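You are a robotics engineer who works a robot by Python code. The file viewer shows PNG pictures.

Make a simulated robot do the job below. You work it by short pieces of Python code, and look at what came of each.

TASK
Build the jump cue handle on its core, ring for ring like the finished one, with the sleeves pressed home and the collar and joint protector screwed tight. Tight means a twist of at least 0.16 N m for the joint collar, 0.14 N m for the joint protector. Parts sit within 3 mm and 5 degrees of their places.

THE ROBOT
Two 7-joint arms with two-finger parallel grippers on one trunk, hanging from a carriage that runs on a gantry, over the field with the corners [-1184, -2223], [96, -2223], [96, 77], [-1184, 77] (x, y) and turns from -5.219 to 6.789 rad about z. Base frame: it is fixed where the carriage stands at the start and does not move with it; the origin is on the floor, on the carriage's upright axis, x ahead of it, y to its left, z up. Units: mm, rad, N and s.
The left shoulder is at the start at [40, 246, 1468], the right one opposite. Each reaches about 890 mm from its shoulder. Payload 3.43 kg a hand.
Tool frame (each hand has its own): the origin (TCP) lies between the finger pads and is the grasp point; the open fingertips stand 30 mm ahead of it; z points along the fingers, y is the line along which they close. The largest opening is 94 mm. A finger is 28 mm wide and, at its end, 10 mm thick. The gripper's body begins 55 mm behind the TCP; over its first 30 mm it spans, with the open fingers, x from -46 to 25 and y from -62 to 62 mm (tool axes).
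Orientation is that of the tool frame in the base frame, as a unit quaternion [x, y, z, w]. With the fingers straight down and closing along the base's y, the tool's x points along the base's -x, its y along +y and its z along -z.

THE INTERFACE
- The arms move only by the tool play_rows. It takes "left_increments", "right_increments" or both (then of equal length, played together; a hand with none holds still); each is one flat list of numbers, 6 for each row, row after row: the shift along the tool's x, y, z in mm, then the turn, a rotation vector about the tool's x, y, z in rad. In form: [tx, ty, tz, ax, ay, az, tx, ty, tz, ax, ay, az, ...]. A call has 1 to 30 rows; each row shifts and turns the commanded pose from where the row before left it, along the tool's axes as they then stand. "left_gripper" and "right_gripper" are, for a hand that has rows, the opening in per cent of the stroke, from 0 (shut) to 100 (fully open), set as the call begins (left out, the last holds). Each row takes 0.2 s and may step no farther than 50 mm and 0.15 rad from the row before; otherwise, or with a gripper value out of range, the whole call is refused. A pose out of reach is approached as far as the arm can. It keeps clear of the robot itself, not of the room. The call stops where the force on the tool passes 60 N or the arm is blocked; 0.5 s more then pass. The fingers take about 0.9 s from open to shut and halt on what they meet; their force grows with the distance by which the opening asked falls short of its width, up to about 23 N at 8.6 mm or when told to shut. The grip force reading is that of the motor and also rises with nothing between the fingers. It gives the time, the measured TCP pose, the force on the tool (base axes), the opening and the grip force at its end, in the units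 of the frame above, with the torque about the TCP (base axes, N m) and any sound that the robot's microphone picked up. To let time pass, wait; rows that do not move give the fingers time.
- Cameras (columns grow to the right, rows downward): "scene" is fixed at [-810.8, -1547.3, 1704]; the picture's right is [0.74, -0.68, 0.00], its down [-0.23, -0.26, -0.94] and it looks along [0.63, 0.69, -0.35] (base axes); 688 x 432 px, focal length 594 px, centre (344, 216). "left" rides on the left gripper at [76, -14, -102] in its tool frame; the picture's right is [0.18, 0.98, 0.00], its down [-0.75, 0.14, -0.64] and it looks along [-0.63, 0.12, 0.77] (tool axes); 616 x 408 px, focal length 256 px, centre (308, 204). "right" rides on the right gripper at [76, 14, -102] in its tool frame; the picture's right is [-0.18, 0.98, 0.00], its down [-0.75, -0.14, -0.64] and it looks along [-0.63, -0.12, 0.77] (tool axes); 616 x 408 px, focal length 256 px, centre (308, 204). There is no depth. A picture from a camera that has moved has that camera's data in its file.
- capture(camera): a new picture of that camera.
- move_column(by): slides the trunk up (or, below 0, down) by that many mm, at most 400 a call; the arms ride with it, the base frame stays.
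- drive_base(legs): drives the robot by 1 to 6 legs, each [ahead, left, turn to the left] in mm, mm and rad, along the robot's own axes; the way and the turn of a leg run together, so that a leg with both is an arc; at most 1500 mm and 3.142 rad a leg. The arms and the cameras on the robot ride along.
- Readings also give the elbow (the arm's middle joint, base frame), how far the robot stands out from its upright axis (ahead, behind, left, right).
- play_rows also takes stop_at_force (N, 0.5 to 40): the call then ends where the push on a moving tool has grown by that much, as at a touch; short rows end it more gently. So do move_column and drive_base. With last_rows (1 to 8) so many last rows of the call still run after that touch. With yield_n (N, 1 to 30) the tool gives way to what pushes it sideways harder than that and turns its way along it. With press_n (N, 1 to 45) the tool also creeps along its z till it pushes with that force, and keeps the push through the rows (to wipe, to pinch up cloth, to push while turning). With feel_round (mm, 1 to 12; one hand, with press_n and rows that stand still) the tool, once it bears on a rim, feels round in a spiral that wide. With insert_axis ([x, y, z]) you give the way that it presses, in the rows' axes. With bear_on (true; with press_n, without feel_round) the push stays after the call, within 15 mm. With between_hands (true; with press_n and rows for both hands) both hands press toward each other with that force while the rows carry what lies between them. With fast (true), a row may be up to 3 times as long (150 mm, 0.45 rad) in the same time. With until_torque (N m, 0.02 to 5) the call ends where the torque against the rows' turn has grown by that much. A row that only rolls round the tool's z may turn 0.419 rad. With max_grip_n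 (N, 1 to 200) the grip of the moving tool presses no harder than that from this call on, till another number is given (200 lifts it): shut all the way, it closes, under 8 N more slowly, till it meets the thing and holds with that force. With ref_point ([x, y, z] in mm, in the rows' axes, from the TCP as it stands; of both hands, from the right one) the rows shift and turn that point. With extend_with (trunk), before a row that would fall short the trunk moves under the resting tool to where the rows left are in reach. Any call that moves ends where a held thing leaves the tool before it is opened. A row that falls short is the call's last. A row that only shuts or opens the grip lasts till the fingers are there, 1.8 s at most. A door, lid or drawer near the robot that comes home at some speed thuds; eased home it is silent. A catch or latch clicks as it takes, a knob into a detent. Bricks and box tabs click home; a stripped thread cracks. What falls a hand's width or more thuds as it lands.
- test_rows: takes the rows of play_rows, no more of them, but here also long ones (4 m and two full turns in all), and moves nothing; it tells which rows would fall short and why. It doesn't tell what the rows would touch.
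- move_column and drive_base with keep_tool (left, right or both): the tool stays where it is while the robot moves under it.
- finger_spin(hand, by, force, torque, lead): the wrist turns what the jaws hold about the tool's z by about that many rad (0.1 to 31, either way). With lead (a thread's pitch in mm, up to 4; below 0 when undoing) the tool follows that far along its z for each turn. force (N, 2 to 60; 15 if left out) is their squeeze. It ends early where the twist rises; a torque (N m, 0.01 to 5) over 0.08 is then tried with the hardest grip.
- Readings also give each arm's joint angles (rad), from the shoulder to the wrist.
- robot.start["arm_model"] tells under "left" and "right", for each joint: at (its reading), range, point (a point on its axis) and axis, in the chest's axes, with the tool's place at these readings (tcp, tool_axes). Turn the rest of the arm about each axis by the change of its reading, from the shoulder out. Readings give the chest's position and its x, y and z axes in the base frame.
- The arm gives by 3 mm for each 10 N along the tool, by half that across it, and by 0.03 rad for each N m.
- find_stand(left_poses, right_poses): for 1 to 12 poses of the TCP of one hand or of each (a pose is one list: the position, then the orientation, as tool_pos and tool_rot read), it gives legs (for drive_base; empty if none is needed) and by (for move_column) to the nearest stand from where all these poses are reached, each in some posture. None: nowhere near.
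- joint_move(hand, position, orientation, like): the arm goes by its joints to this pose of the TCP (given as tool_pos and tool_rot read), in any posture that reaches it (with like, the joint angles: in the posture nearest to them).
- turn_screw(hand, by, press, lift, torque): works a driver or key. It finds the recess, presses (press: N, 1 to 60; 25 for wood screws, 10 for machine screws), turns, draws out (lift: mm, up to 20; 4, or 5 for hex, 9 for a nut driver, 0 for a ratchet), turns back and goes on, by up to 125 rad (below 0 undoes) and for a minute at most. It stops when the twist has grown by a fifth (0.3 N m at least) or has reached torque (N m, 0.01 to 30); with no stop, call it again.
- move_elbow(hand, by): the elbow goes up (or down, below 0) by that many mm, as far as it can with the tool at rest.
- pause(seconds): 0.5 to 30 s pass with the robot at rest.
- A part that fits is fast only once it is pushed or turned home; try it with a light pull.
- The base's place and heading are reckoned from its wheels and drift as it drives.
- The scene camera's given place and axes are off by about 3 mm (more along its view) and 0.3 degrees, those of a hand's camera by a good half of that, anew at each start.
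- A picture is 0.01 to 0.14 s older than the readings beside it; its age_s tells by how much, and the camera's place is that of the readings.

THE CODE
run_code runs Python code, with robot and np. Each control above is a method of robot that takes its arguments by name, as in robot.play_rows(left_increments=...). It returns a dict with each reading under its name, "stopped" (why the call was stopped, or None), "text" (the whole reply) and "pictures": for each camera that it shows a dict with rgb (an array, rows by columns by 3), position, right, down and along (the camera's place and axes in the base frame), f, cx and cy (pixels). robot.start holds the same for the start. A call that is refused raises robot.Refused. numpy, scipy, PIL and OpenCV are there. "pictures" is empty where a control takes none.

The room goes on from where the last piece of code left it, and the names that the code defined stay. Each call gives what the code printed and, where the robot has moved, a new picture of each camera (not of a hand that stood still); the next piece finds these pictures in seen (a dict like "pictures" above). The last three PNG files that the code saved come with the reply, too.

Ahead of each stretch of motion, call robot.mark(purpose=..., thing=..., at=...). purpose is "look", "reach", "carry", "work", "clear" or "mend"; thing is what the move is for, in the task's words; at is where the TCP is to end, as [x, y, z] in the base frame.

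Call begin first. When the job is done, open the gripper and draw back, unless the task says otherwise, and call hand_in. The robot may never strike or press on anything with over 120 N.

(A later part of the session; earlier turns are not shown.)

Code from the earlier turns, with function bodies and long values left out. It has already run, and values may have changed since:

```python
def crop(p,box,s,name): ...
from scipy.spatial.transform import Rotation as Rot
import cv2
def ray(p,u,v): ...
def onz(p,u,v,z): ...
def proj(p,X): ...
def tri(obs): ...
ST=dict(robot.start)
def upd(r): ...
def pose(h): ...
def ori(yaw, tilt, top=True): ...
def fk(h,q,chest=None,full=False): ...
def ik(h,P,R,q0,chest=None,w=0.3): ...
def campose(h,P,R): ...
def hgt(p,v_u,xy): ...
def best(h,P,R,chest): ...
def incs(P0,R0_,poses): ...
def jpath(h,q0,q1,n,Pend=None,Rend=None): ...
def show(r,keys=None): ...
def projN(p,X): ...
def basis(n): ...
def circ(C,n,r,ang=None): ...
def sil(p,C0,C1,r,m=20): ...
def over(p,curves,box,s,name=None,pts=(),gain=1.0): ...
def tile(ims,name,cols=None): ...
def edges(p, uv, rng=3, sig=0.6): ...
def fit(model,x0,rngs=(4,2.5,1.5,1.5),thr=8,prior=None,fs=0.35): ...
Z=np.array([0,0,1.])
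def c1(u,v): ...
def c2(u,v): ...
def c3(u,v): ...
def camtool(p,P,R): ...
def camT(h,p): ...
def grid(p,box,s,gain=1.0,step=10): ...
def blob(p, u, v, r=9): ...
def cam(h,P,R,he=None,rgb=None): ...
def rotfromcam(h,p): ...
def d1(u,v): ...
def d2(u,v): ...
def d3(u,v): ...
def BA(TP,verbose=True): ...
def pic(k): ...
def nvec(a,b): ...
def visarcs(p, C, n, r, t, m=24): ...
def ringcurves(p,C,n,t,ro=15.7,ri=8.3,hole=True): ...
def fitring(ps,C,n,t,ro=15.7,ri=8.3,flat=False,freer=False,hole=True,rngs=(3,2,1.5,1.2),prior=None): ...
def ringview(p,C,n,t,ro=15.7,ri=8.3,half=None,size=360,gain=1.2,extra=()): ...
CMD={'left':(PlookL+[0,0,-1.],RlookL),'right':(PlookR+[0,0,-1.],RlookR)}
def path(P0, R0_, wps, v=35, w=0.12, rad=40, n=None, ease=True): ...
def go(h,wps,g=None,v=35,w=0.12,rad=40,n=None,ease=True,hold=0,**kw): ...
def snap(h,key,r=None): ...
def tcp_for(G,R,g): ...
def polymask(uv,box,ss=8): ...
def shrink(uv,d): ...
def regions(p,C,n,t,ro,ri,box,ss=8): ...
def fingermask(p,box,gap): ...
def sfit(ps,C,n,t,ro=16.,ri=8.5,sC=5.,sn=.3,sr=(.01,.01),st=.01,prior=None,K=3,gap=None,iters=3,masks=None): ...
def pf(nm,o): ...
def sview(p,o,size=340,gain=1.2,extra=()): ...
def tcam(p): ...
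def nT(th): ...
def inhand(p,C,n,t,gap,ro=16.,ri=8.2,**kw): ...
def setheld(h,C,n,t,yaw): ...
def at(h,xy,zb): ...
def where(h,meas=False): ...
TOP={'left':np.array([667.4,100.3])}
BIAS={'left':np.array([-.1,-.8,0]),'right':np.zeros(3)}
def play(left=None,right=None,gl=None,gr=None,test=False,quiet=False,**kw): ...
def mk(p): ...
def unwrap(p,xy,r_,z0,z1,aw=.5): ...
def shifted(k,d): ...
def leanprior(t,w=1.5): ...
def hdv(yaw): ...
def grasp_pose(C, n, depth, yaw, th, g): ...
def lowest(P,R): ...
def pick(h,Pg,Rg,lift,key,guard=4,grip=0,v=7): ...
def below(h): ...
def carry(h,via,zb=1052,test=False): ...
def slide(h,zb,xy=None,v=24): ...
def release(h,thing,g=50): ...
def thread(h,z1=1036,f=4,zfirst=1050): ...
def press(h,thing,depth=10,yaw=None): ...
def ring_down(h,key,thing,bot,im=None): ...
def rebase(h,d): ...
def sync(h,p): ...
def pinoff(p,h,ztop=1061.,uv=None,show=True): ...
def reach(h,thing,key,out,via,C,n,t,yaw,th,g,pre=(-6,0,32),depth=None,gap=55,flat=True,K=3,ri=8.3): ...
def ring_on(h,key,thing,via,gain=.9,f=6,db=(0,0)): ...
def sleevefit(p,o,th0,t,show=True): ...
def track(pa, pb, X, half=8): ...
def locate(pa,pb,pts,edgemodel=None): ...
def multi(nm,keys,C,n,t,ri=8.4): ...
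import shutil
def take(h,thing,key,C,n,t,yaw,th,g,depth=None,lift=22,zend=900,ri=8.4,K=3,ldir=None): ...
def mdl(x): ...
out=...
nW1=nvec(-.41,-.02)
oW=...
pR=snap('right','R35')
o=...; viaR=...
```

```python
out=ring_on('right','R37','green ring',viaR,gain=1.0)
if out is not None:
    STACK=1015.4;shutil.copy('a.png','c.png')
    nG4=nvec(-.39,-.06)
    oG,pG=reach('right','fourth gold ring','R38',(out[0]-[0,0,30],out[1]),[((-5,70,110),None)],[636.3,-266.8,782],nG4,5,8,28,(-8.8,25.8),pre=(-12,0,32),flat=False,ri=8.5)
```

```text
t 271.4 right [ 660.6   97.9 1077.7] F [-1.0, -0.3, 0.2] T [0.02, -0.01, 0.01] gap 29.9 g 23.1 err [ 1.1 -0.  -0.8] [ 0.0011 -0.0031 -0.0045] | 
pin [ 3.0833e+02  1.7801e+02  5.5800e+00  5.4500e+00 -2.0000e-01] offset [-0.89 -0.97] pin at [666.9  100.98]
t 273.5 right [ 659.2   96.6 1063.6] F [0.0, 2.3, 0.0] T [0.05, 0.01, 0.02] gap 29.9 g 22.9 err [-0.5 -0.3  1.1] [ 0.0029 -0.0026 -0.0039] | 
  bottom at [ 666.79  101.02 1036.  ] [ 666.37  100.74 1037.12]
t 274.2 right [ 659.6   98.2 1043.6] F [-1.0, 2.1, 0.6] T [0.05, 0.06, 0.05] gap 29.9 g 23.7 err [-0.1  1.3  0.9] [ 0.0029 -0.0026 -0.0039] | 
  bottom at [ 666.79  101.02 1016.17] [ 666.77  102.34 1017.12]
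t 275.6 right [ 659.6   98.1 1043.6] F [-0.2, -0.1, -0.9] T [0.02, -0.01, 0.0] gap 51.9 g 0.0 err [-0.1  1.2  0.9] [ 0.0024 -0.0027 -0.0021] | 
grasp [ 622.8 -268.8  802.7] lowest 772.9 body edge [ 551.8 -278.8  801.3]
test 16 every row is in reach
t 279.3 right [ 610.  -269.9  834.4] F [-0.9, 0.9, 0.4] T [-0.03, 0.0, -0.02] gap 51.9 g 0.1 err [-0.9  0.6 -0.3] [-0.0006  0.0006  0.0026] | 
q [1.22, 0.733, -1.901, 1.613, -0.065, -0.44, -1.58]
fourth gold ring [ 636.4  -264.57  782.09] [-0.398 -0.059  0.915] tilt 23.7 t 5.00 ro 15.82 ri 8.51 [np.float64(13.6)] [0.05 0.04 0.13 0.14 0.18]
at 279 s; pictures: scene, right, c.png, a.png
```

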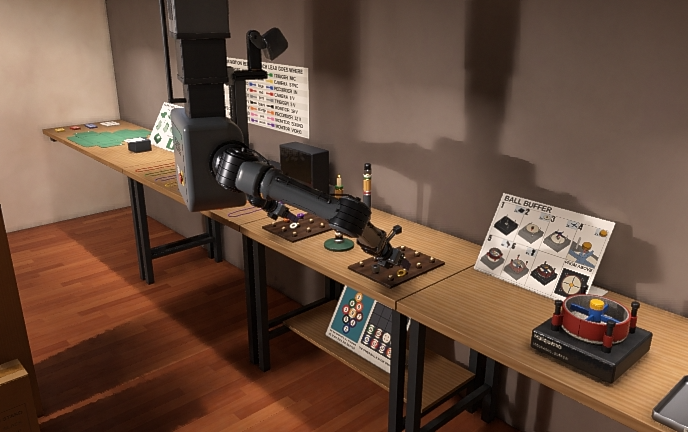

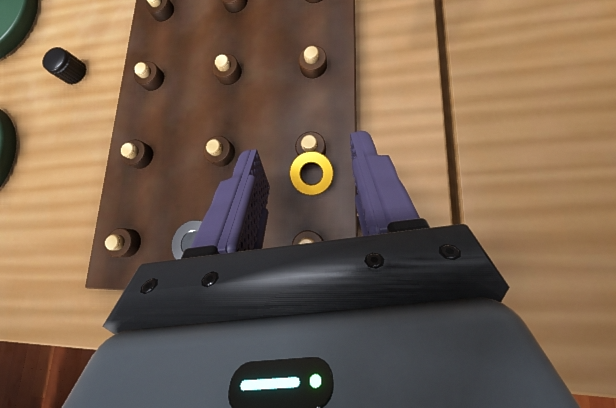

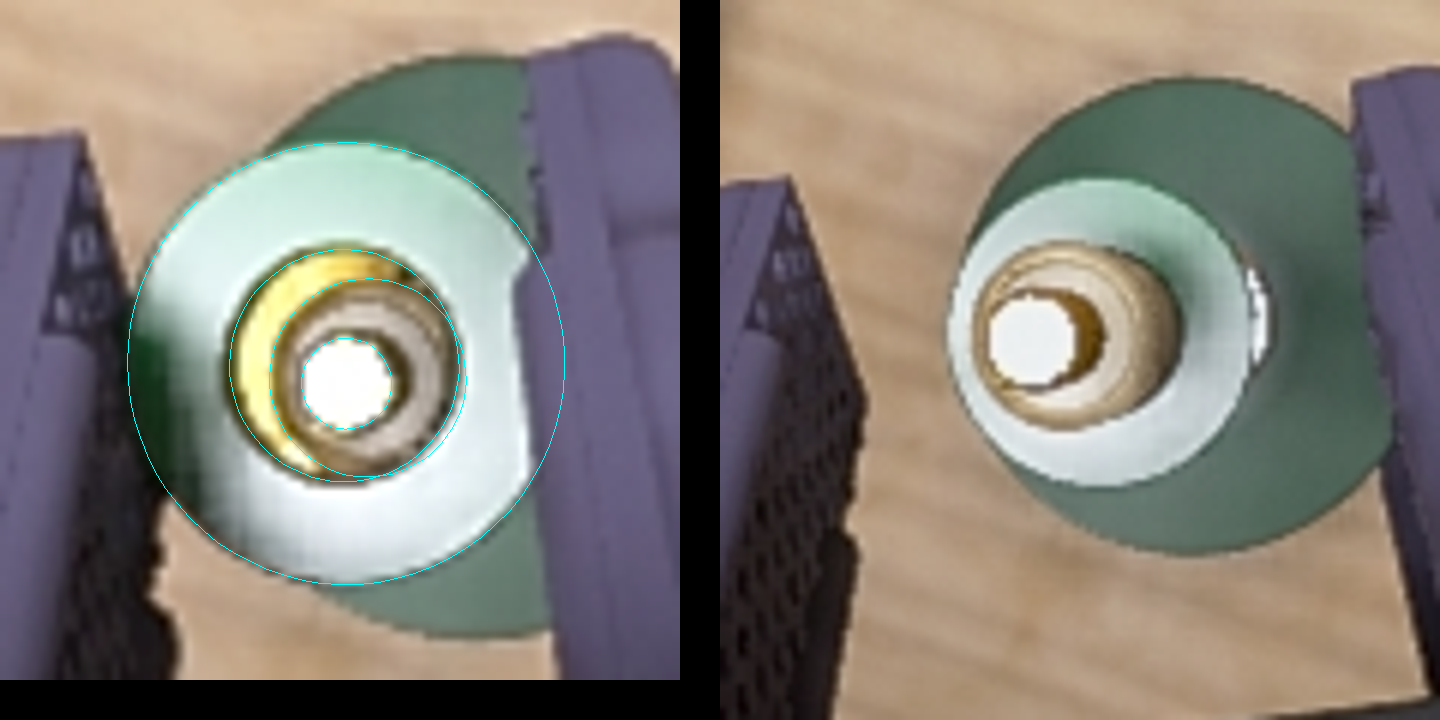

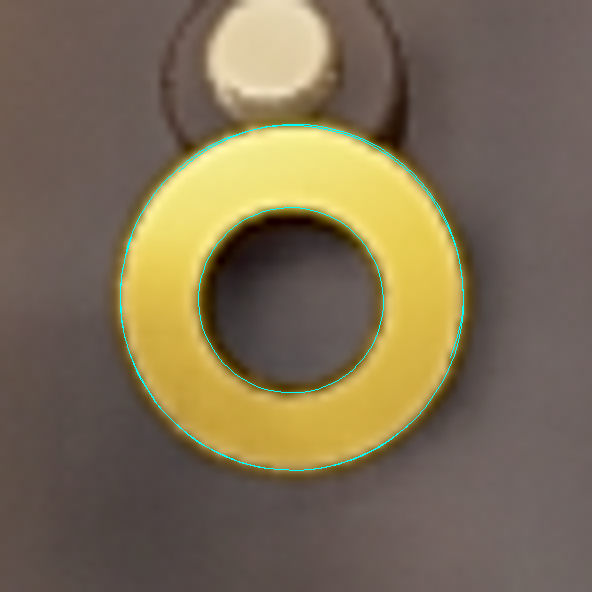

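```python
pL=snap('left','L40');o=sfit([pL],oW['C'],nW1,8,ri=7.9,sn=.01,sr=(.3,.3),gap=[52],prior=leanprior(8,3));pf('white',o);sync('left',pL)
if max(o['s'])<14 and np.linalg.norm(o['C']-oW['C'])<4:
    o=take('left','second white ring','L41',o['C'],nvec(-.41,-.025),8,3,28,(-7.8,25.3),zend=1027,lift=25,ri=8.1)
    if o is not None and abs(o['n'][1])<.08:
        TOP['left']=np.array([666.5,101.8]);setheld('left',o['C']*[1,0,1],nT(28),8,-40);print(below('left'))
        viaL=[(np.array([620,300,1010.]),ori(-15,38))]
        if 'every row' in carry('left',viaL,test=True): out=ring_on('left','L42','second white ring',viaL,gain=1.0)
```

```text
white [634.67 360.74 784.88] [-0.399 -0.02   0.917] tilt 23.5 t 8.00 ro 16.37 ri 7.94 [np.float64(7.4)] [0.04 0.02 0.11 0.11 0.11]
grasp [621.1 360.  802.9] lowest 773.3
t 281.1 left [622.  361.1 803.2] F [-1.0, 0.2, -0.2] T [0.01, 0.05, -0.02] gap 51.6 g 0.1 err [0.9 1.1 0.3] [0.0037 0.0008 0.0003] | 
t 282.1 left [622.5 361.3 803.1] F [0.3, 1.2, -0.7] T [-0.03, -0.05, -0.03] gap 30.1 g 23.4 err [1.4 1.3 0.2] [ 0.0019  0.0007 -0.0005] | 
t 282.9 left [611.7 360.6 827.5] F [1.2, -0.3, 0.7] T [0.01, -0.03, 0.0] gap 30.1 g 22.4 err [0.8 1.3 1.8] [ 0.0019  0.0025 -0.0005] | 
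expected [-5.92  0.   21.77]
inhand C [-5.87 -0.22 21.36] theta 28.0 ny 0.015 ro 16.21 ri 8.06 [np.float64(11.5)] [0.13 0.05 0.2  0.18 0.17]
3.4471662421905123
test 17 every row is in reach
t 286.7 left [ 664.4  104.7 1081.9] F [0.9, 0.2, -0.1] T [0.02, -0.02, -0.03] gap 30.1 g 23.3 err [ 1.6 -0.2  0.3] [-0.0021  0.0041  0.0034] | 
pin [306.52 182.2    6.27   5.68   0.62] offset [-1.02  0.41] pin at [667.01 101.93]
t 288.1 left [ 662.6  104.1 1065.2] F [-0.6, -0.3, 0.0] T [0.02, 0.03, 0.01] gap 30.1 g 23.3 err [-0.8 -1.  -0.4] [0.0001 0.0028 0.0014] | 
  bottom at [ 667.09  101.99 1036.  ] [ 666.23  100.99 1035.58]
t 288.7 left [ 662.3  105.6 1051.5] F [2.2, -1.4, -0.4] T [-0.04, -0.06, 0.01] gap 30.1 g 22.9 err [-1.1  0.5  0.5] [-0.0038 -0.002   0.0014] | 
  bottom at [ 667.09  101.99 1021.35] [ 666.08  102.38 1021.91]
t 289.5 left [ 662.4  105.6 1051.3] F [0.4, 0.3, -0.4] T [-0.01, -0.01, 0.02] gap 52.1 g 0.1 err [-1.   0.5  0.3] [0.0009 0.0051 0.0019] |
at 290 s; pictures: scene, left, b.png, a.png
```

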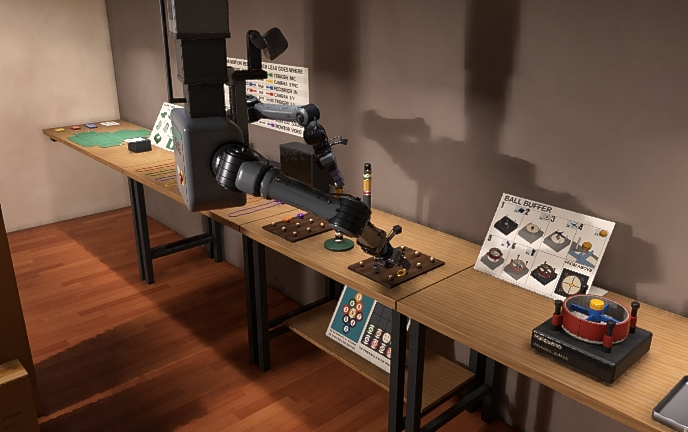

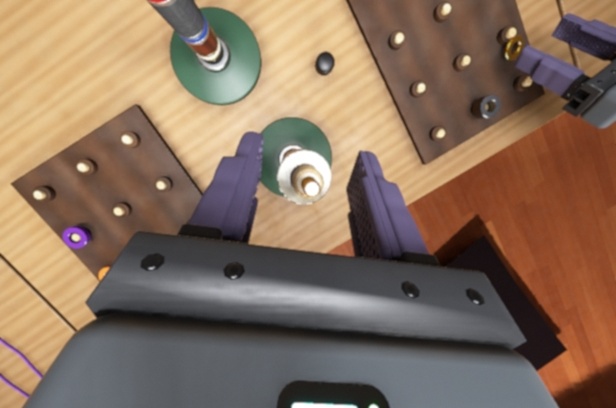

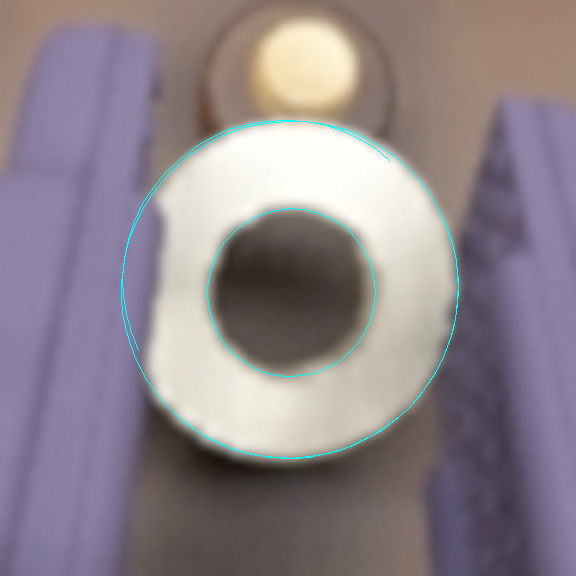

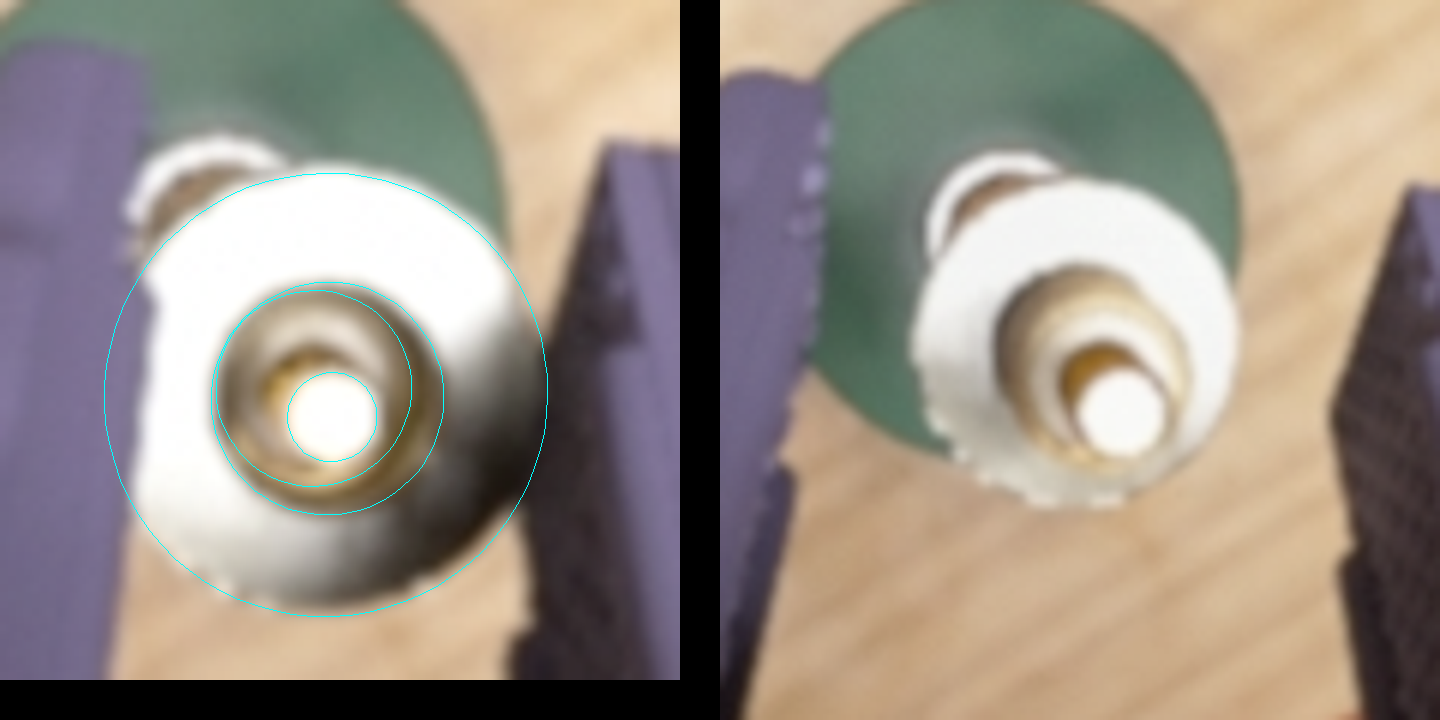

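```python
STACK=1023.4
Rp=ori(-45,78);Pp=np.array([666.5,102,0])-hdv(-45)*125+[0,0,1022]
c=cam('left',Pp,Rp);print(c['position'].round(),[projN(c,[666.5,102,z]).round() for z in(1075,1030,940,860,800)])
pl=path(*CMD['left'],[(out[0]-[0,0,25],out[1]),(Pp,Rp)],rad=30)
if 'every row' in play(left=pl,test=True):
    robot.mark(purpose='clear',thing='second white ring',at=Pp.tolist())
    r=play(left=pl);pL=snap('left','L43')
    pR=snap('right','R39');o=sfit([pR],oG['C'],nG4,5,ri=8.5,sn=.01,sr=(.3,.3),gap=[52],prior=leanprior(5,3));pf('gold',o);sync('right',pR)
    if max(o['s'])<16 and np.linalg.norm(o['C']-oG['C'])<4:
        o=take('right','fourth gold ring','R40',o['C']-[0,0,.3],nvec(-.395,-.055),5,8,28,(-8.8,25.8),zend=1033,lift=25,ri=8.5)
        if o is not None:
            TOP['right']=np.array([666.4,101.8]);setheld('right',o['C']*[1,0,1],nT(28),5,28);print(below('right'))
            viaR=[(np.array([620,-200,1000.]),ori(14,40))]
            t=carry('right',viaR,test=True)
    im,e=unwrap(pL,np.array([666.5,102.]),16,800,1070);im.save('a.png');print(e)
```

```text
[ 530.  259. 1118.] [array([330.,  -7.]), array([316.,  65.]), array([298., 153.]), array([289., 200.]), array([284., 225.])]
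test 11 every row is in reach
t 292.2 left [ 577.2  190.  1020.9] F [0.4, 0.0, 0.8] T [-0.03, -0.02, 0.01] gap 52.1 g 0.0 err [-0.9 -0.4 -1.1] [-0.0001  0.0025 -0.0029] | 
gold [ 636.48 -263.48  782.2 ] [-0.399 -0.06   0.915] tilt 23.8 t 5.00 ro 15.86 ri 8.55 [np.float64(14.1)] [0.06 0.04 0.15 0.14 0.14]
grasp [ 622.9 -265.4  802.6] lowest 772.9
t 293.9 right [ 622.8 -266.6  802.1] F [-0.4, 0.0, 1.1] T [0.01, 0.01, 0.01] gap 51.9 g 0.1 err [-0.1 -1.2 -0.5] [-0.0018 -0.0016 -0.0008] | 
t 294.9 right [ 622.6 -266.8  801.9] F [0.2, -0.5, 0.8] T [0.0, 0.01, 0.0] gap 31.1 g 23.2 err [-0.3 -1.4 -0.7] [-0.0018 -0.0016 -0.0008] | 
t 295.9 right [ 613.5 -266.5  825.7] F [0.0, 0.0, -0.6] T [-0.03, 0.01, 0.0] gap 31.1 g 23.0 err [0.5 0.3 0.2] [-0.0018 -0.0016 -0.0008] | 
expected [-7.63  0.   23.59]
inhand C [-7.310e+00  2.000e-02  2.355e+01] theta 28.2 ny -0.001 ro 15.92 ri 8.72 [np.float64(19.3)] [0.1  0.05 0.16 0.17 0.22]
3.837143370130672
test 20 every row is in reach
[(813.75, 41), (827.0, 34), (863.0, 35), (869.5, 29), (875.75, 19), (882.5, 23), (941.0, 33), (945.25, 47), (951.75, 32), (955.75, 17), (1001.25, 22), (1003.75, 76), (1009.0, 49), (1015.75, 116), (1022.75, 34), (1027.75, 71), (1030.75, 13), (1035.5, 19), (1051.0, 23), (1053.75, 52), (1065.5, 22)]
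at 296 s; pictures: scene, right, left, b.png, a.png
```

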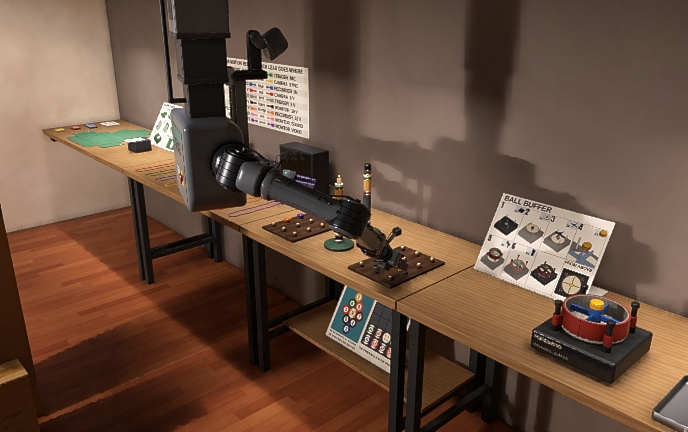

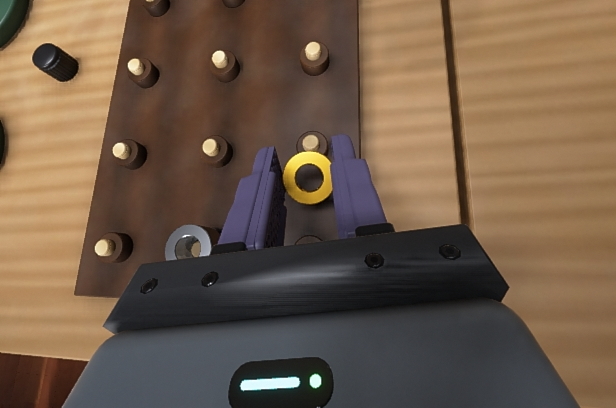

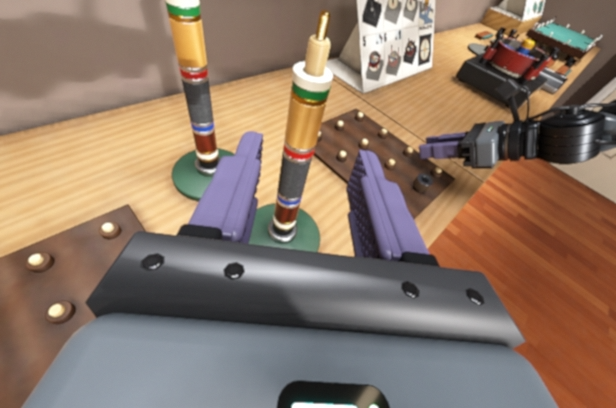

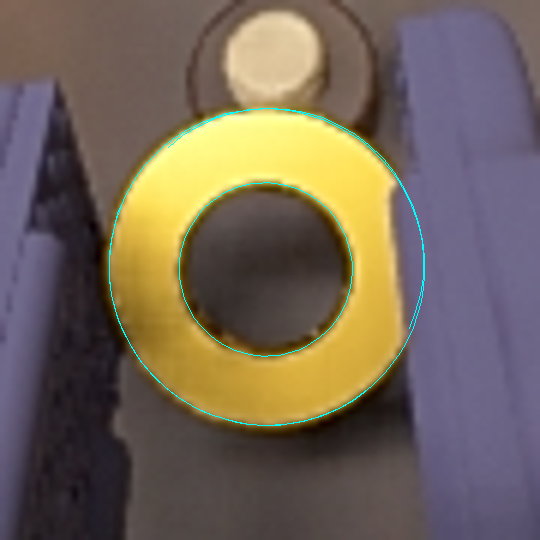

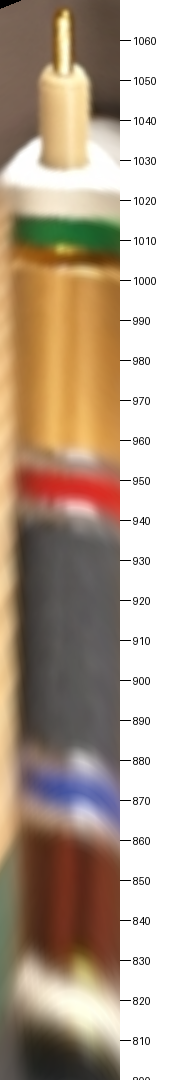

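```python
out=ring_on('right','R41','fourth gold ring',viaR,gain=1.0)
pL=snap('left','L44');over(pL,[],(260,0,380,120),7,'b.png')
qR=np.array(ST['right_joint angles']);print(qR,ST['chest position'])
for rot in(0.1,.3):
  for H in(1256,1330):
    ch=[91,70,H,rot];print('rot',rot,'H',H)
    for nm,P,yaw in(('collar',(584,-188,806),0),('collar',(584,-188,806),-90),('cap',(762,-14,795),15),('cap',(762,-14,795),-75),('top',(667,102,1075),30),('top',(667,102,1075),-60),('top',(667,102,1110),30)):
        q,e,m=ik('right',np.array(P,float),ori(yaw,0),qR,ch,w=.1);print(' ',nm,yaw,q.round(2),round(e,1),round(m,2),fk('right',q,ch,True)[2][3].round())
```

```text
t 300.4 right [ 662.7   98.8 1081.1] F [0.0, 0.0, 0.1] T [-0.01, -0.02, -0.01] gap 31.1 g 23.4 err [ 0.4 -0.8 -0.1] [-0.0025 -0.0009 -0.0024] | 
pin [305.15 179.87   5.49   5.54   0.33] offset [-0.87  1.67] pin at [665.92 102.58]
t 301.8 right [ 663.   101.1 1063.9] F [-0.3, 0.2, -1.5] T [0.0, 0.01, -0.01] gap 31.1 g 22.9 err [ 1.2  0.6 -1.3] [-0.0025 -0.0009 -0.0024] | 
  bottom at [ 665.89  102.63 1036.  ] [ 667.09  103.18 1034.67]
t 302.4 right [ 663.1   99.9 1057.8] F [0.9, 0.2, -0.1] T [0.0, 0.02, -0.02] gap 31.1 g 23.4 err [ 1.3 -0.6 -1.2] [-0.0025 -0.0009 -0.0024] | 
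  bottom at [ 665.89  102.63 1029.74] [ 667.19  101.98 1028.57]
t 303.4 right [ 663.1   99.9 1057.8] F [0.2, 0.1, 0.2] T [0.0, 0.0, 0.0] gap 51.7 g 0.1 err [ 1.3 -0.6 -1.2] [-0.0005 -0.0009 -0.0014] | 
[ 1.733 -0.234 -1.651  1.141 -1.114 -0.066 -1.012] [90.7, 68.5, 1253.2]
rot 0.1 H 1256
  collar 0 [ 1.4   0.85 -1.91  1.63 -1.11 -0.14 -0.7 ] 0.0 0.36 [ 419. -380. 1203.]
  collar -90 [ 1.39  0.85 -1.91  1.63 -1.11 -0.14  0.87] 0.0 0.36 [ 418. -380. 1202.]
  cap 15 [ 1.34 -0.13 -2.57  0.32 -0.85  0.75 -0.86] 4.2 0.0 [ 467.  -79. 1153.]
  cap -75 [ 1.34 -0.13 -2.57  0.32 -0.85  0.75  0.71] 4.2 0.0 [ 467.  -79. 1153.]
  top 30 [ 2.05 -0.01 -2.18  1.19 -1.17  0.66 -0.8 ] 0.0 0.3 [ 460. -110. 1395.]
  top -60 [ 2.05 -0.01 -2.18  1.19 -1.17  0.66  0.77] 0.0 0.3 [ 460. -110. 1395.]
  top 30 [ 2.12 -0.03 -2.21  1.18 -1.17  0.75 -0.81] 0.0 0.3 [ 448. -105. 1416.]
rot 0.1 H 1330
  collar 0 [ 1.16  0.78 -1.77  1.44 -1.04 -0.22 -0.85] 0.0 0.43 [ 413. -363. 1219.]
  collar -90 [ 1.15  0.78 -1.76  1.43 -1.04 -0.23  0.72] 0.0 0.42 [ 412. -364. 1218.]
  cap 15 [ 1.2  -0.12 -2.57  0.26 -0.69  0.65 -0.8 ] 23.2 0.0 [ 451.  -84. 1185.]
  cap -75 [ 1.2  -0.12 -2.57  0.26 -0.69  0.65  0.77] 23.2 0.0 [ 451.  -84. 1185.]
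  top 30 [ 1.88  0.   -2.14  1.17 -1.16  0.5  -0.81] 0.0 0.31 [ 479. -113. 1418.]
  top -60 [ 1.88  0.   -2.13  1.17 -1.16  0.5   0.76] 0.0 0.3 [ 479. -113. 1417.]
  top 30 [ 1.96 -0.   -2.16  1.19 -1.16  0.58 -0.8 ] 0.0 0.3 [ 471. -112. 1443.]
rot 0.3 H 1256
  collar 0 [ 1.29  1.16 -1.82  1.8  -1.1  -0.22 -0.67] 0.0 0.36 [ 437. -394. 1204.]
  collar -90 [ 1.29  1.16 -1.81  1.8  -1.1  -0.22  0.9 ] 0.0 0.36 [ 437. -394. 1204.]
  cap 15 [ 1.36  0.35 -1.93  0.74 -1.13  0.17 -1.07] 0.0 0.34 [ 533. -144. 1176.]
  cap -75 [ 1.36  0.35 -1.92  0.74 -1.13  0.17  0.5 ] 0.0 0.34 [ 533. -144. 1176.]
  top 30 [ 2.1   0.3  -2.19  1.47 -1.18  0.55 -0.67] 0.0 0.29 [ 506. -138. 1408.]
  top -60 [ 2.1   0.3  -2.19  1.47 -1.18  0.55  0.9 ] 0.0 0.29 [ 506. -138. 1408.]
  top 30 [ 2.18  0.28 -2.21  1.46 -1.19  0.63 -0.68] 0.0 0.28 [ 493. -136. 1431.]
rot 0.3 H 1330
  collar 0 [ 1.01  1.08 -1.66  1.62 -0.99 -0.28 -0.8 ] 0.0 0.47 [ 437. -377. 1228.]
  collar -90 [ 1.01  1.08 -1.65  1.62 -1.   -0.28  0.77] 0.0 0.47 [ 436. -378. 1227.]
  cap 15 [ 1.21  0.13 -2.23  0.36 -0.92  0.47 -1.02] 0.0 0.32 [ 505.  -81. 1193.]
  cap -75 [ 1.21  0.13 -2.23  0.36 -0.92  0.47  0.55] 0.0 0.32 [ 505.  -81. 1193.]
  top 30 [ 1.93  0.32 -2.14  1.45 -1.16  0.39 -0.68] 0.0 0.3 [ 527. -139. 1430.]
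  top -60 [ 1.93  0.32 -2.13  1.45 -1.16  0.39  0.89] 0.0 0.3 [ 527. -139. 1429.]
  top 30 [ 2.01  0.31 -2.16  1.47 -1.17  0.46 -0.67] 0.0 0.3 [ 518. -139. 1455.]
at 303 s; pictures: scene, right, a.png, b.png
```

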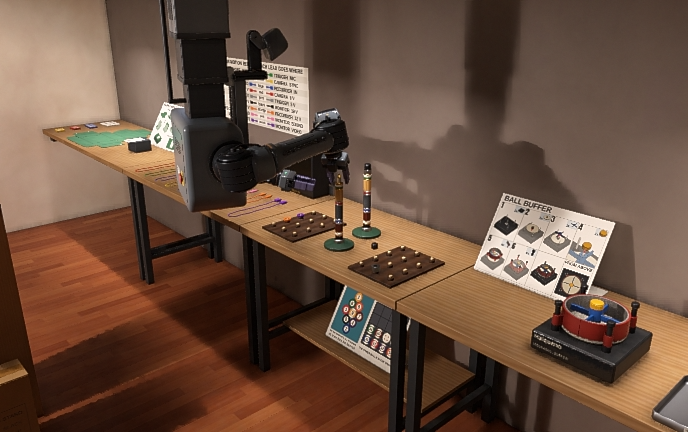

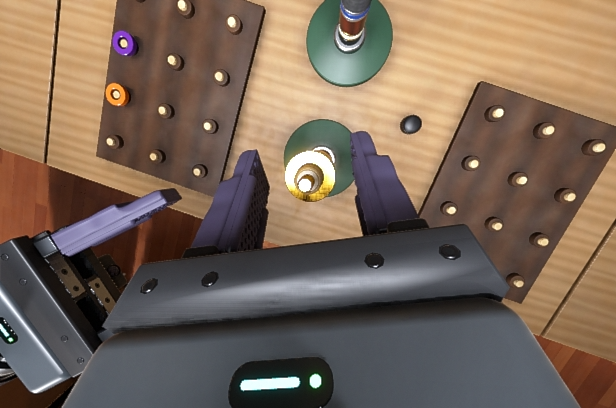

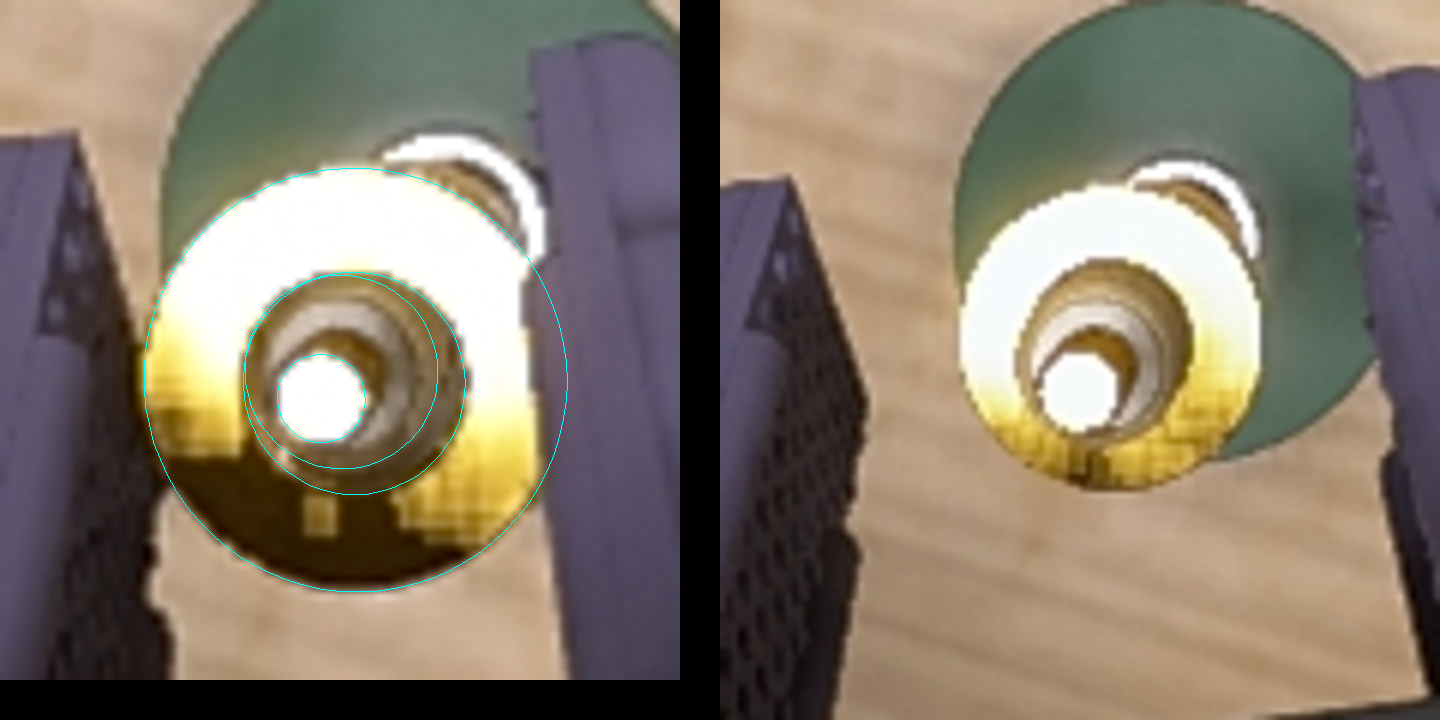

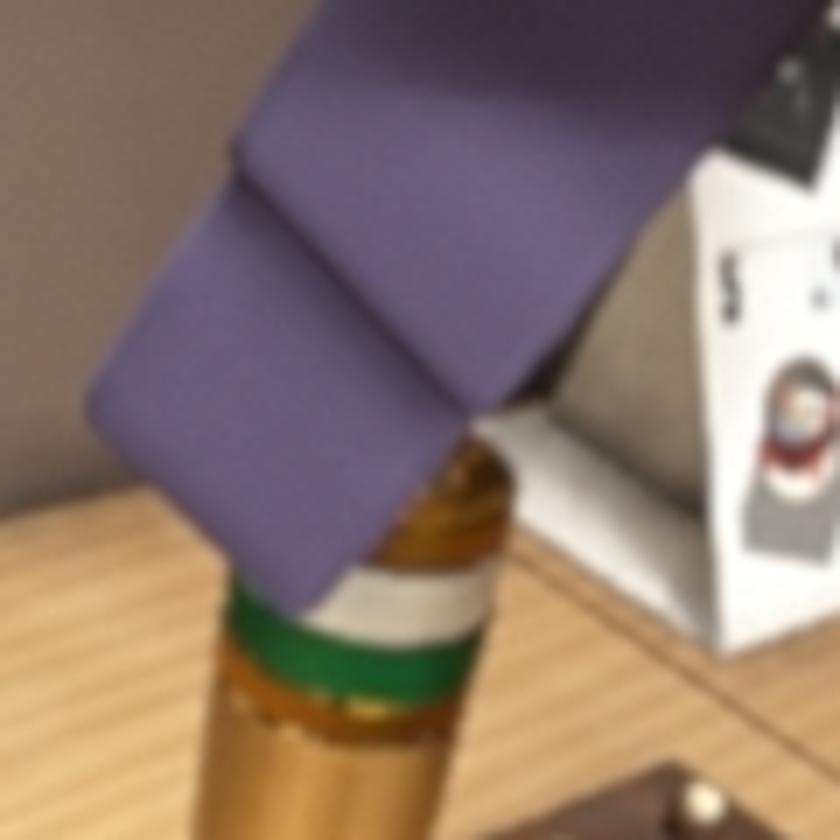

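```python
STACK=1028.5
Rv=ori(10,0);Pg=np.array([584.3,-188.3,813.5]);pre=Pg+[0,0,42]
pr=path(*CMD['right'],[(CMD['right'][0]-hdv(28)*45+[0,0,8],CMD['right'][1]),(np.array([595,-90,1000.]),ori(16,12)),(pre+[0,8,50],Rv),(pre,Rv)],rad=[22,70,30])
t=play(right=pr,test=True)
if 'every row' in t:
    robot.mark(purpose='reach',thing='joint collar',at=Pg.tolist())
    r=play(right=pr)
    r=show(robot.drive_base(legs=[[0,0,0.70]],keep_tool='both'));print(r['robot x, y, heading'],r['chest position'],r['right_elbow'])
    for h in('left','right'): print(h,(pose(h)[0]-CMD[h][0]).round(1),(pose(h)[1]*CMD[h][1].inv()).as_rotvec().round(4))
    p=snap('right','R42');o=sfit([p],[584.3,-188.3,799],Z,18,ri=8.5,sC=[5,5,1],sn=.0001,sr=(.3,.3),gap=[52]);pf('collar',o);sview(p,o,700,1.3).save('a.png')
```

```text
test 14 every row is in reach
t 306.7 right [ 585.4 -189.6  856.1] F [0.4, -0.6, 0.1] T [-0.01, -0.01, 0.05] gap 51.7 g 0.1 err [ 1.1 -1.3  0.6] [-0.002  -0.0002 -0.0003] | 
t 312.8 stopped: None
left [577.1, 190.0, 1021.7] F [-0.5, 0.3, -0.7] T [0.01, -0.02, -0.02] gap 52.1 g 0.0 q [1.339, 0.702, -1.864, 1.955, 0.18, -0.148, -1.874]
right [585.2, -190.7, 855.9] F [-0.6, -0.1, -0.2] T [-0.01, 0.03, 0.0] gap 51.7 g 0.1 q [1.628, 1.267, -2.066, 1.943, -1.152, -0.141, -0.757]
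[91.3, 69.6, 0.343] [90.7, 69.5, 1249.4] [436.2, -403.1, 1242.1]
left [-1.  -0.4 -0.3] [-0.0016  0.003  -0.0041]
right [ 0.9 -2.4  0.4] [ 0.0002 -0.002  -0.0043]
collar [ 584.65 -188.72  798.49] [0. 0. 1.] tilt 0.0 t 18.00 ro 16.20 ri 8.65 [np.float64(5.2)] [0.11 0.05 0.21 0.   0.  ]
at 313 s; pictures: scene, right, a.png
```

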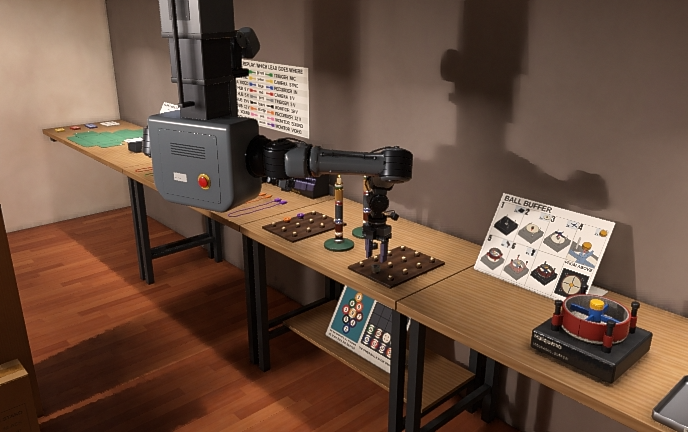

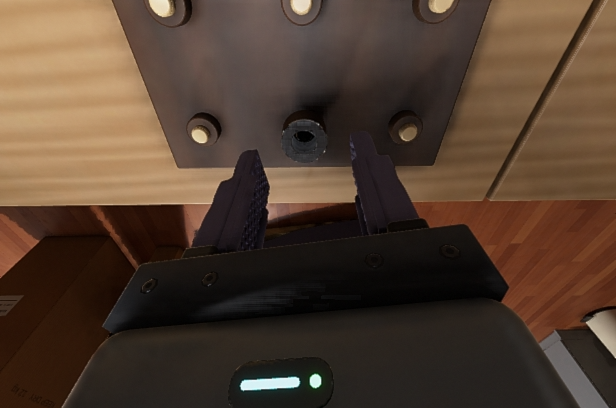

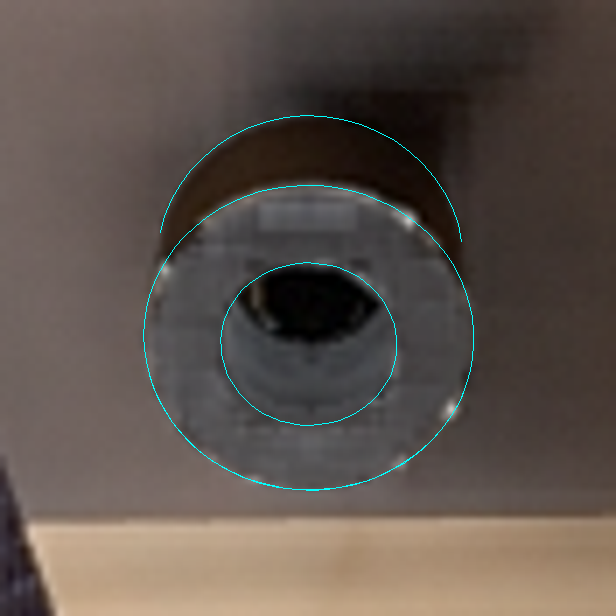

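```python
for h in('left','right'):
    CMD[h]=(pose(h)[0],Rot.from_rotvec([-.001,0,-.003])*CMD[h][1]);BIAS[h]=np.zeros(3)
o=take('right','joint collar','R43',[584.7,-188.7,799],Z,18,10,0,(0,14.5),depth=0,lift=28,zend=1047,ri=8.6)
p=pic('R43');o2,c=inhand(p,[0,0,14.5],nT(0),18,ST['right_finger_gap'],ri=8.6,sn=.005,sC=[2,1,.5],sr=(.3,.3));sview(c,o2,700,1.6).save('a.png')
```

```text
grasp [ 584.7 -188.7  813.5] lowest 783.5
t 314.9 right [ 583.1 -187.4  813.5] F [-0.3, 0.8, 0.2] T [0.01, 0.05, 0.03] gap 51.7 g 0.1 err [-1.6  1.3  0. ] [ 0.      0.     -0.0043] | 
t 316.0 right [ 583.3 -187.8  813.3] F [0.0, -0.8, 0.2] T [-0.01, 0.0, 0.0] gap 30.7 g 23.1 err [-1.4  0.9 -0.2] [-0.     -0.     -0.0043] | 
t 316.9 right [ 582.4 -188.2  841. ] F [0.9, -0.7, 0.4] T [0.0, 0.02, 0.03] gap 30.7 g 23.0 err [-2.3  0.5 -0.5] [ 0.      0.     -0.0043] | 
expected [ 0.   0.  14.5]
inhand C [ 0.04 -0.22 14.69] theta 1.0 ny 0.000 ro 16.02 ri 8.72 [np.float64(6.9)] [0.12 0.07 0.18 0.09 0.1 ]
inhand C [ 0.13 -0.15 14.43] theta 0.5 ny 0.001 ro 16.00 ri 8.75 [np.float64(7.1)] [0.12 0.06 0.19 0.07 0.07]
at 317 s; pictures: scene, right, b.png, a.png
```

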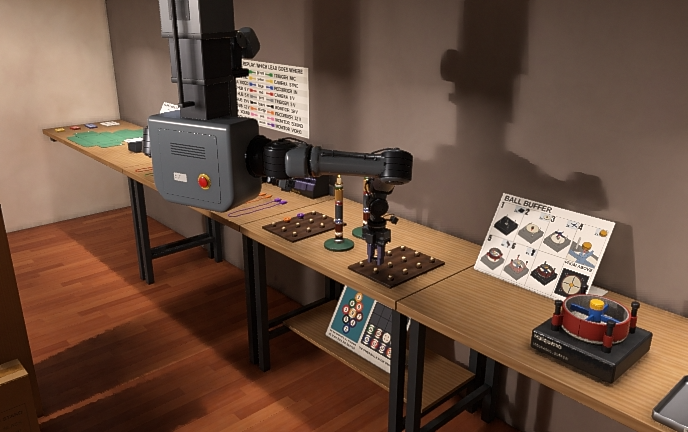

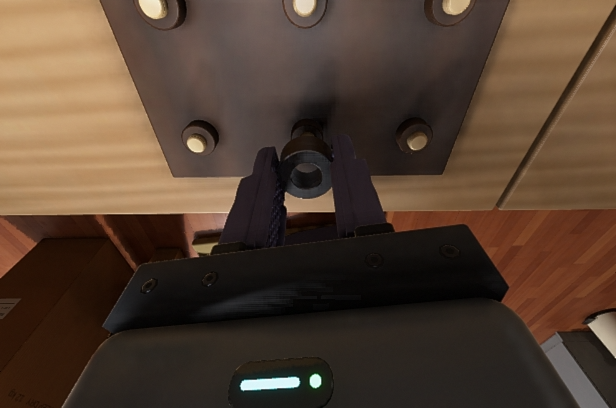

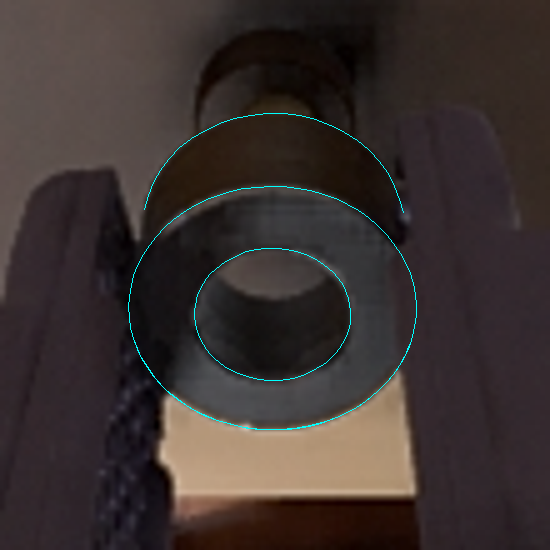

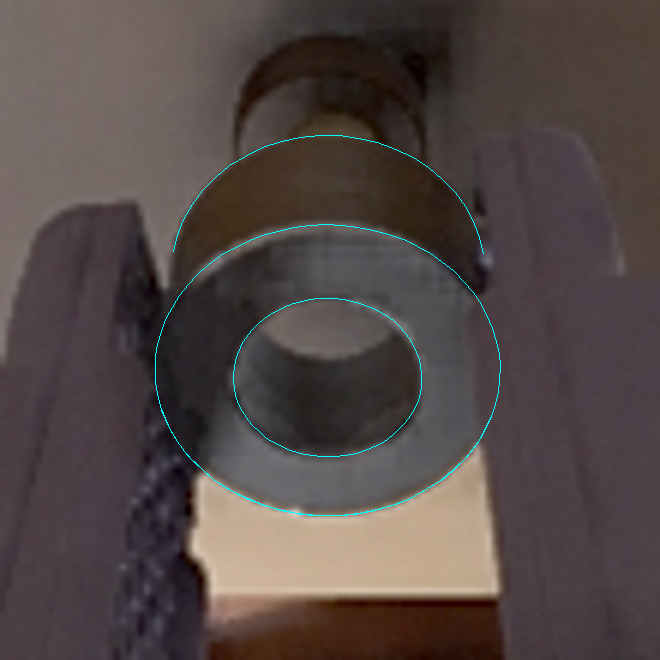

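```python
TOP['right']=np.array([667.8,101.8]);setheld('right',[0,0,14.5],nT(0),18,45)
viaR=[(np.array([610,-110,1040.]),ori(25,0))]
t=carry('right',viaR,zb=1050,test=True)
if 'every row' in t:
    r=carry('right',viaR,zb=1050);print(r['right_joint angles'],[l for l in r['text'].split('\n') if 'allow' in l])
    p=snap('right','R44');d,im=pinoff(p,'right',1062.);print(where('right'),where('right',1))
    o3=sfit([p],[666.5,102,1028.5],Z,5,ri=8.4,sC=[3,3,.01],sn=.0001,sr=(.3,.01),gap=[30.7],masks=[cv2.dilate(polymask(cv2.convexHull(projN(p,np.r_[circ(p['P']+p['R'].apply([0,0,14.5]),Z,16),circ(p['P']+p['R'].apply([0,0,32.5]),Z,16)]).astype(np.float32))[:,0].astype(float),np.array([0,0,616,408]),1),np.ones((3,3),np.uint8))>0]);pf('gold',o3)
    tile([im,over(p,[circ(o3['C'],Z,16)],(260,95,355,200),7,gain=1.5)],'a.png')
    pL=snap('left','L45');over(pL,[],(260,0,380,120),7,'b.png')
```

```text
test 18 every row is in reach
t 320.8 right [ 666.7  102.7 1081.1] F [-0.3, -0.2, -0.8] T [0.02, 0.02, -0.01] gap 30.7 g 22.5 err [-1.1  0.9 -1.4] [ 0.0026 -0.0011 -0.0014] | 
[2.117, 0.372, -2.155, 1.506, -1.234, 0.525, -0.935] ["right joints allow a turn about the tool's z of: [4.014, -2.269]"]
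pin [3.0689e+02 1.7408e+02 5.3600e+00 4.5600e+00 3.0000e-02] offset [-1.17 -0.78] pin at [665.58 102.  ]
[ 667.8  101.8 1050. ] [ 666.74  102.78 1048.6 ]
gold [ 666.47  102.82 1028.5 ] [0. 0. 1.] tilt 0.0 t 5.00 ro 15.87 ri 8.40 [np.float64(16.3)] [0.14 0.13 0.   0.   0.  ]
at 321 s; pictures: scene, right, a.png, b.png
```

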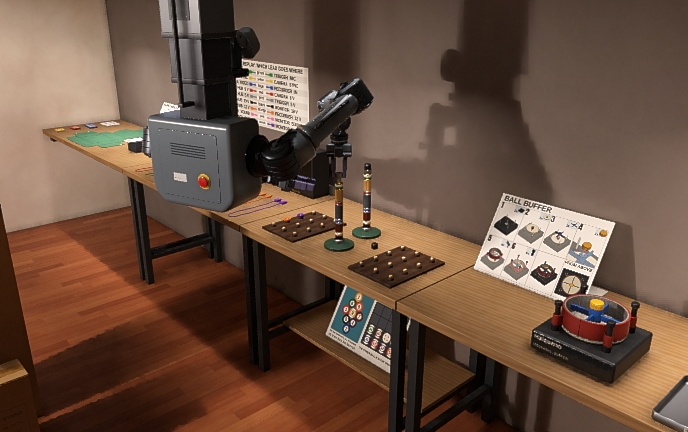

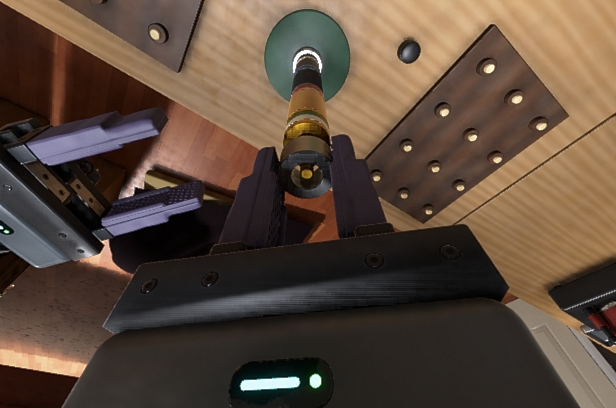

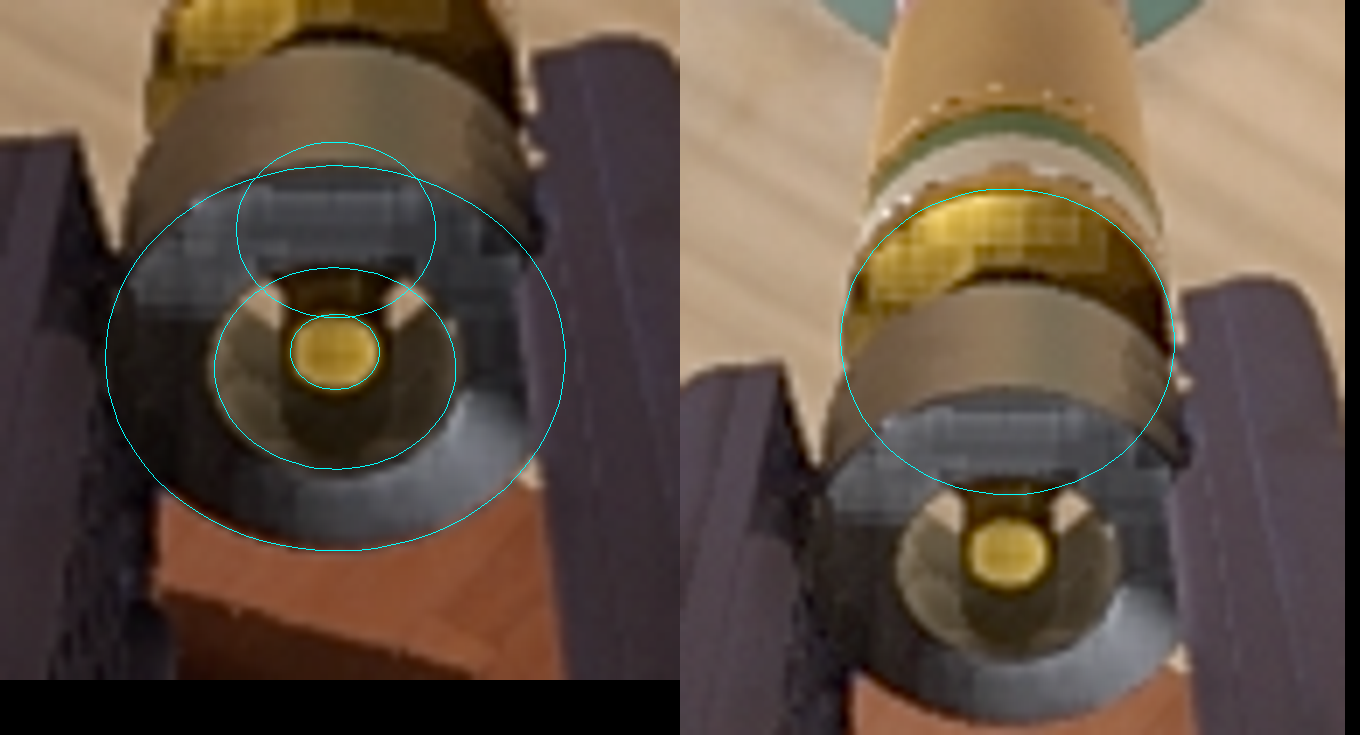

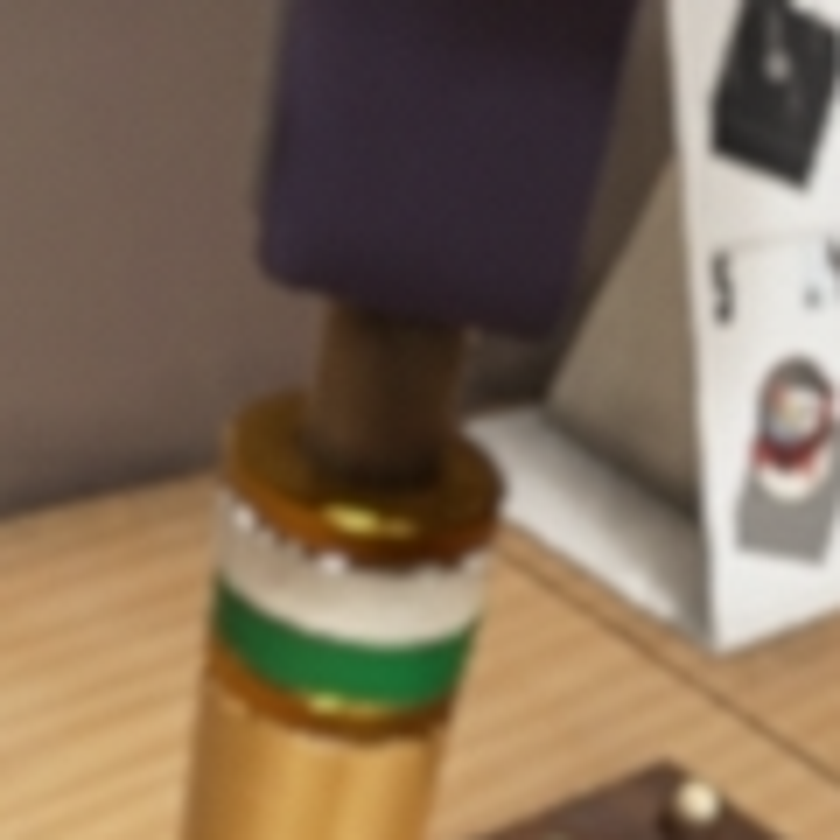

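```python
sync('right',p);TOP['right']=where('right')[:2]+[-.8,-.45]
r=play(right=[at('right',TOP['right'],z) for z in np.r_[1048,np.arange(1046,1025,-2.5)]],stop_at_force=5);print(where('right'),where('right',1))
p=snap('right','R45');pL=snap('left','L46')
tile([over(p,[],(260,105,355,210),7,gain=1.5),over(pL,[],(270,10,370,110),7,gain=1.3)],'a.png')
```

```text
t 323.1 right [ 667.4  101.5 1066.5] F [0.4, -0.1, 0.2] T [-0.04, 0.02, 0.01] gap 30.7 g 22.4 err [ 1.5 -0.8 -0. ] [ 0.0026 -0.0011 -0.0014] | stopped in row 9 (right hand): the force on the tool changed by as much as was asked; the commanded pose now lies on the row's line, as far along as the tool got
[ 665.9   102.25 1034.  ] [ 667.44  101.58 1034.  ]
at 323 s; pictures: scene, right, a.png
```

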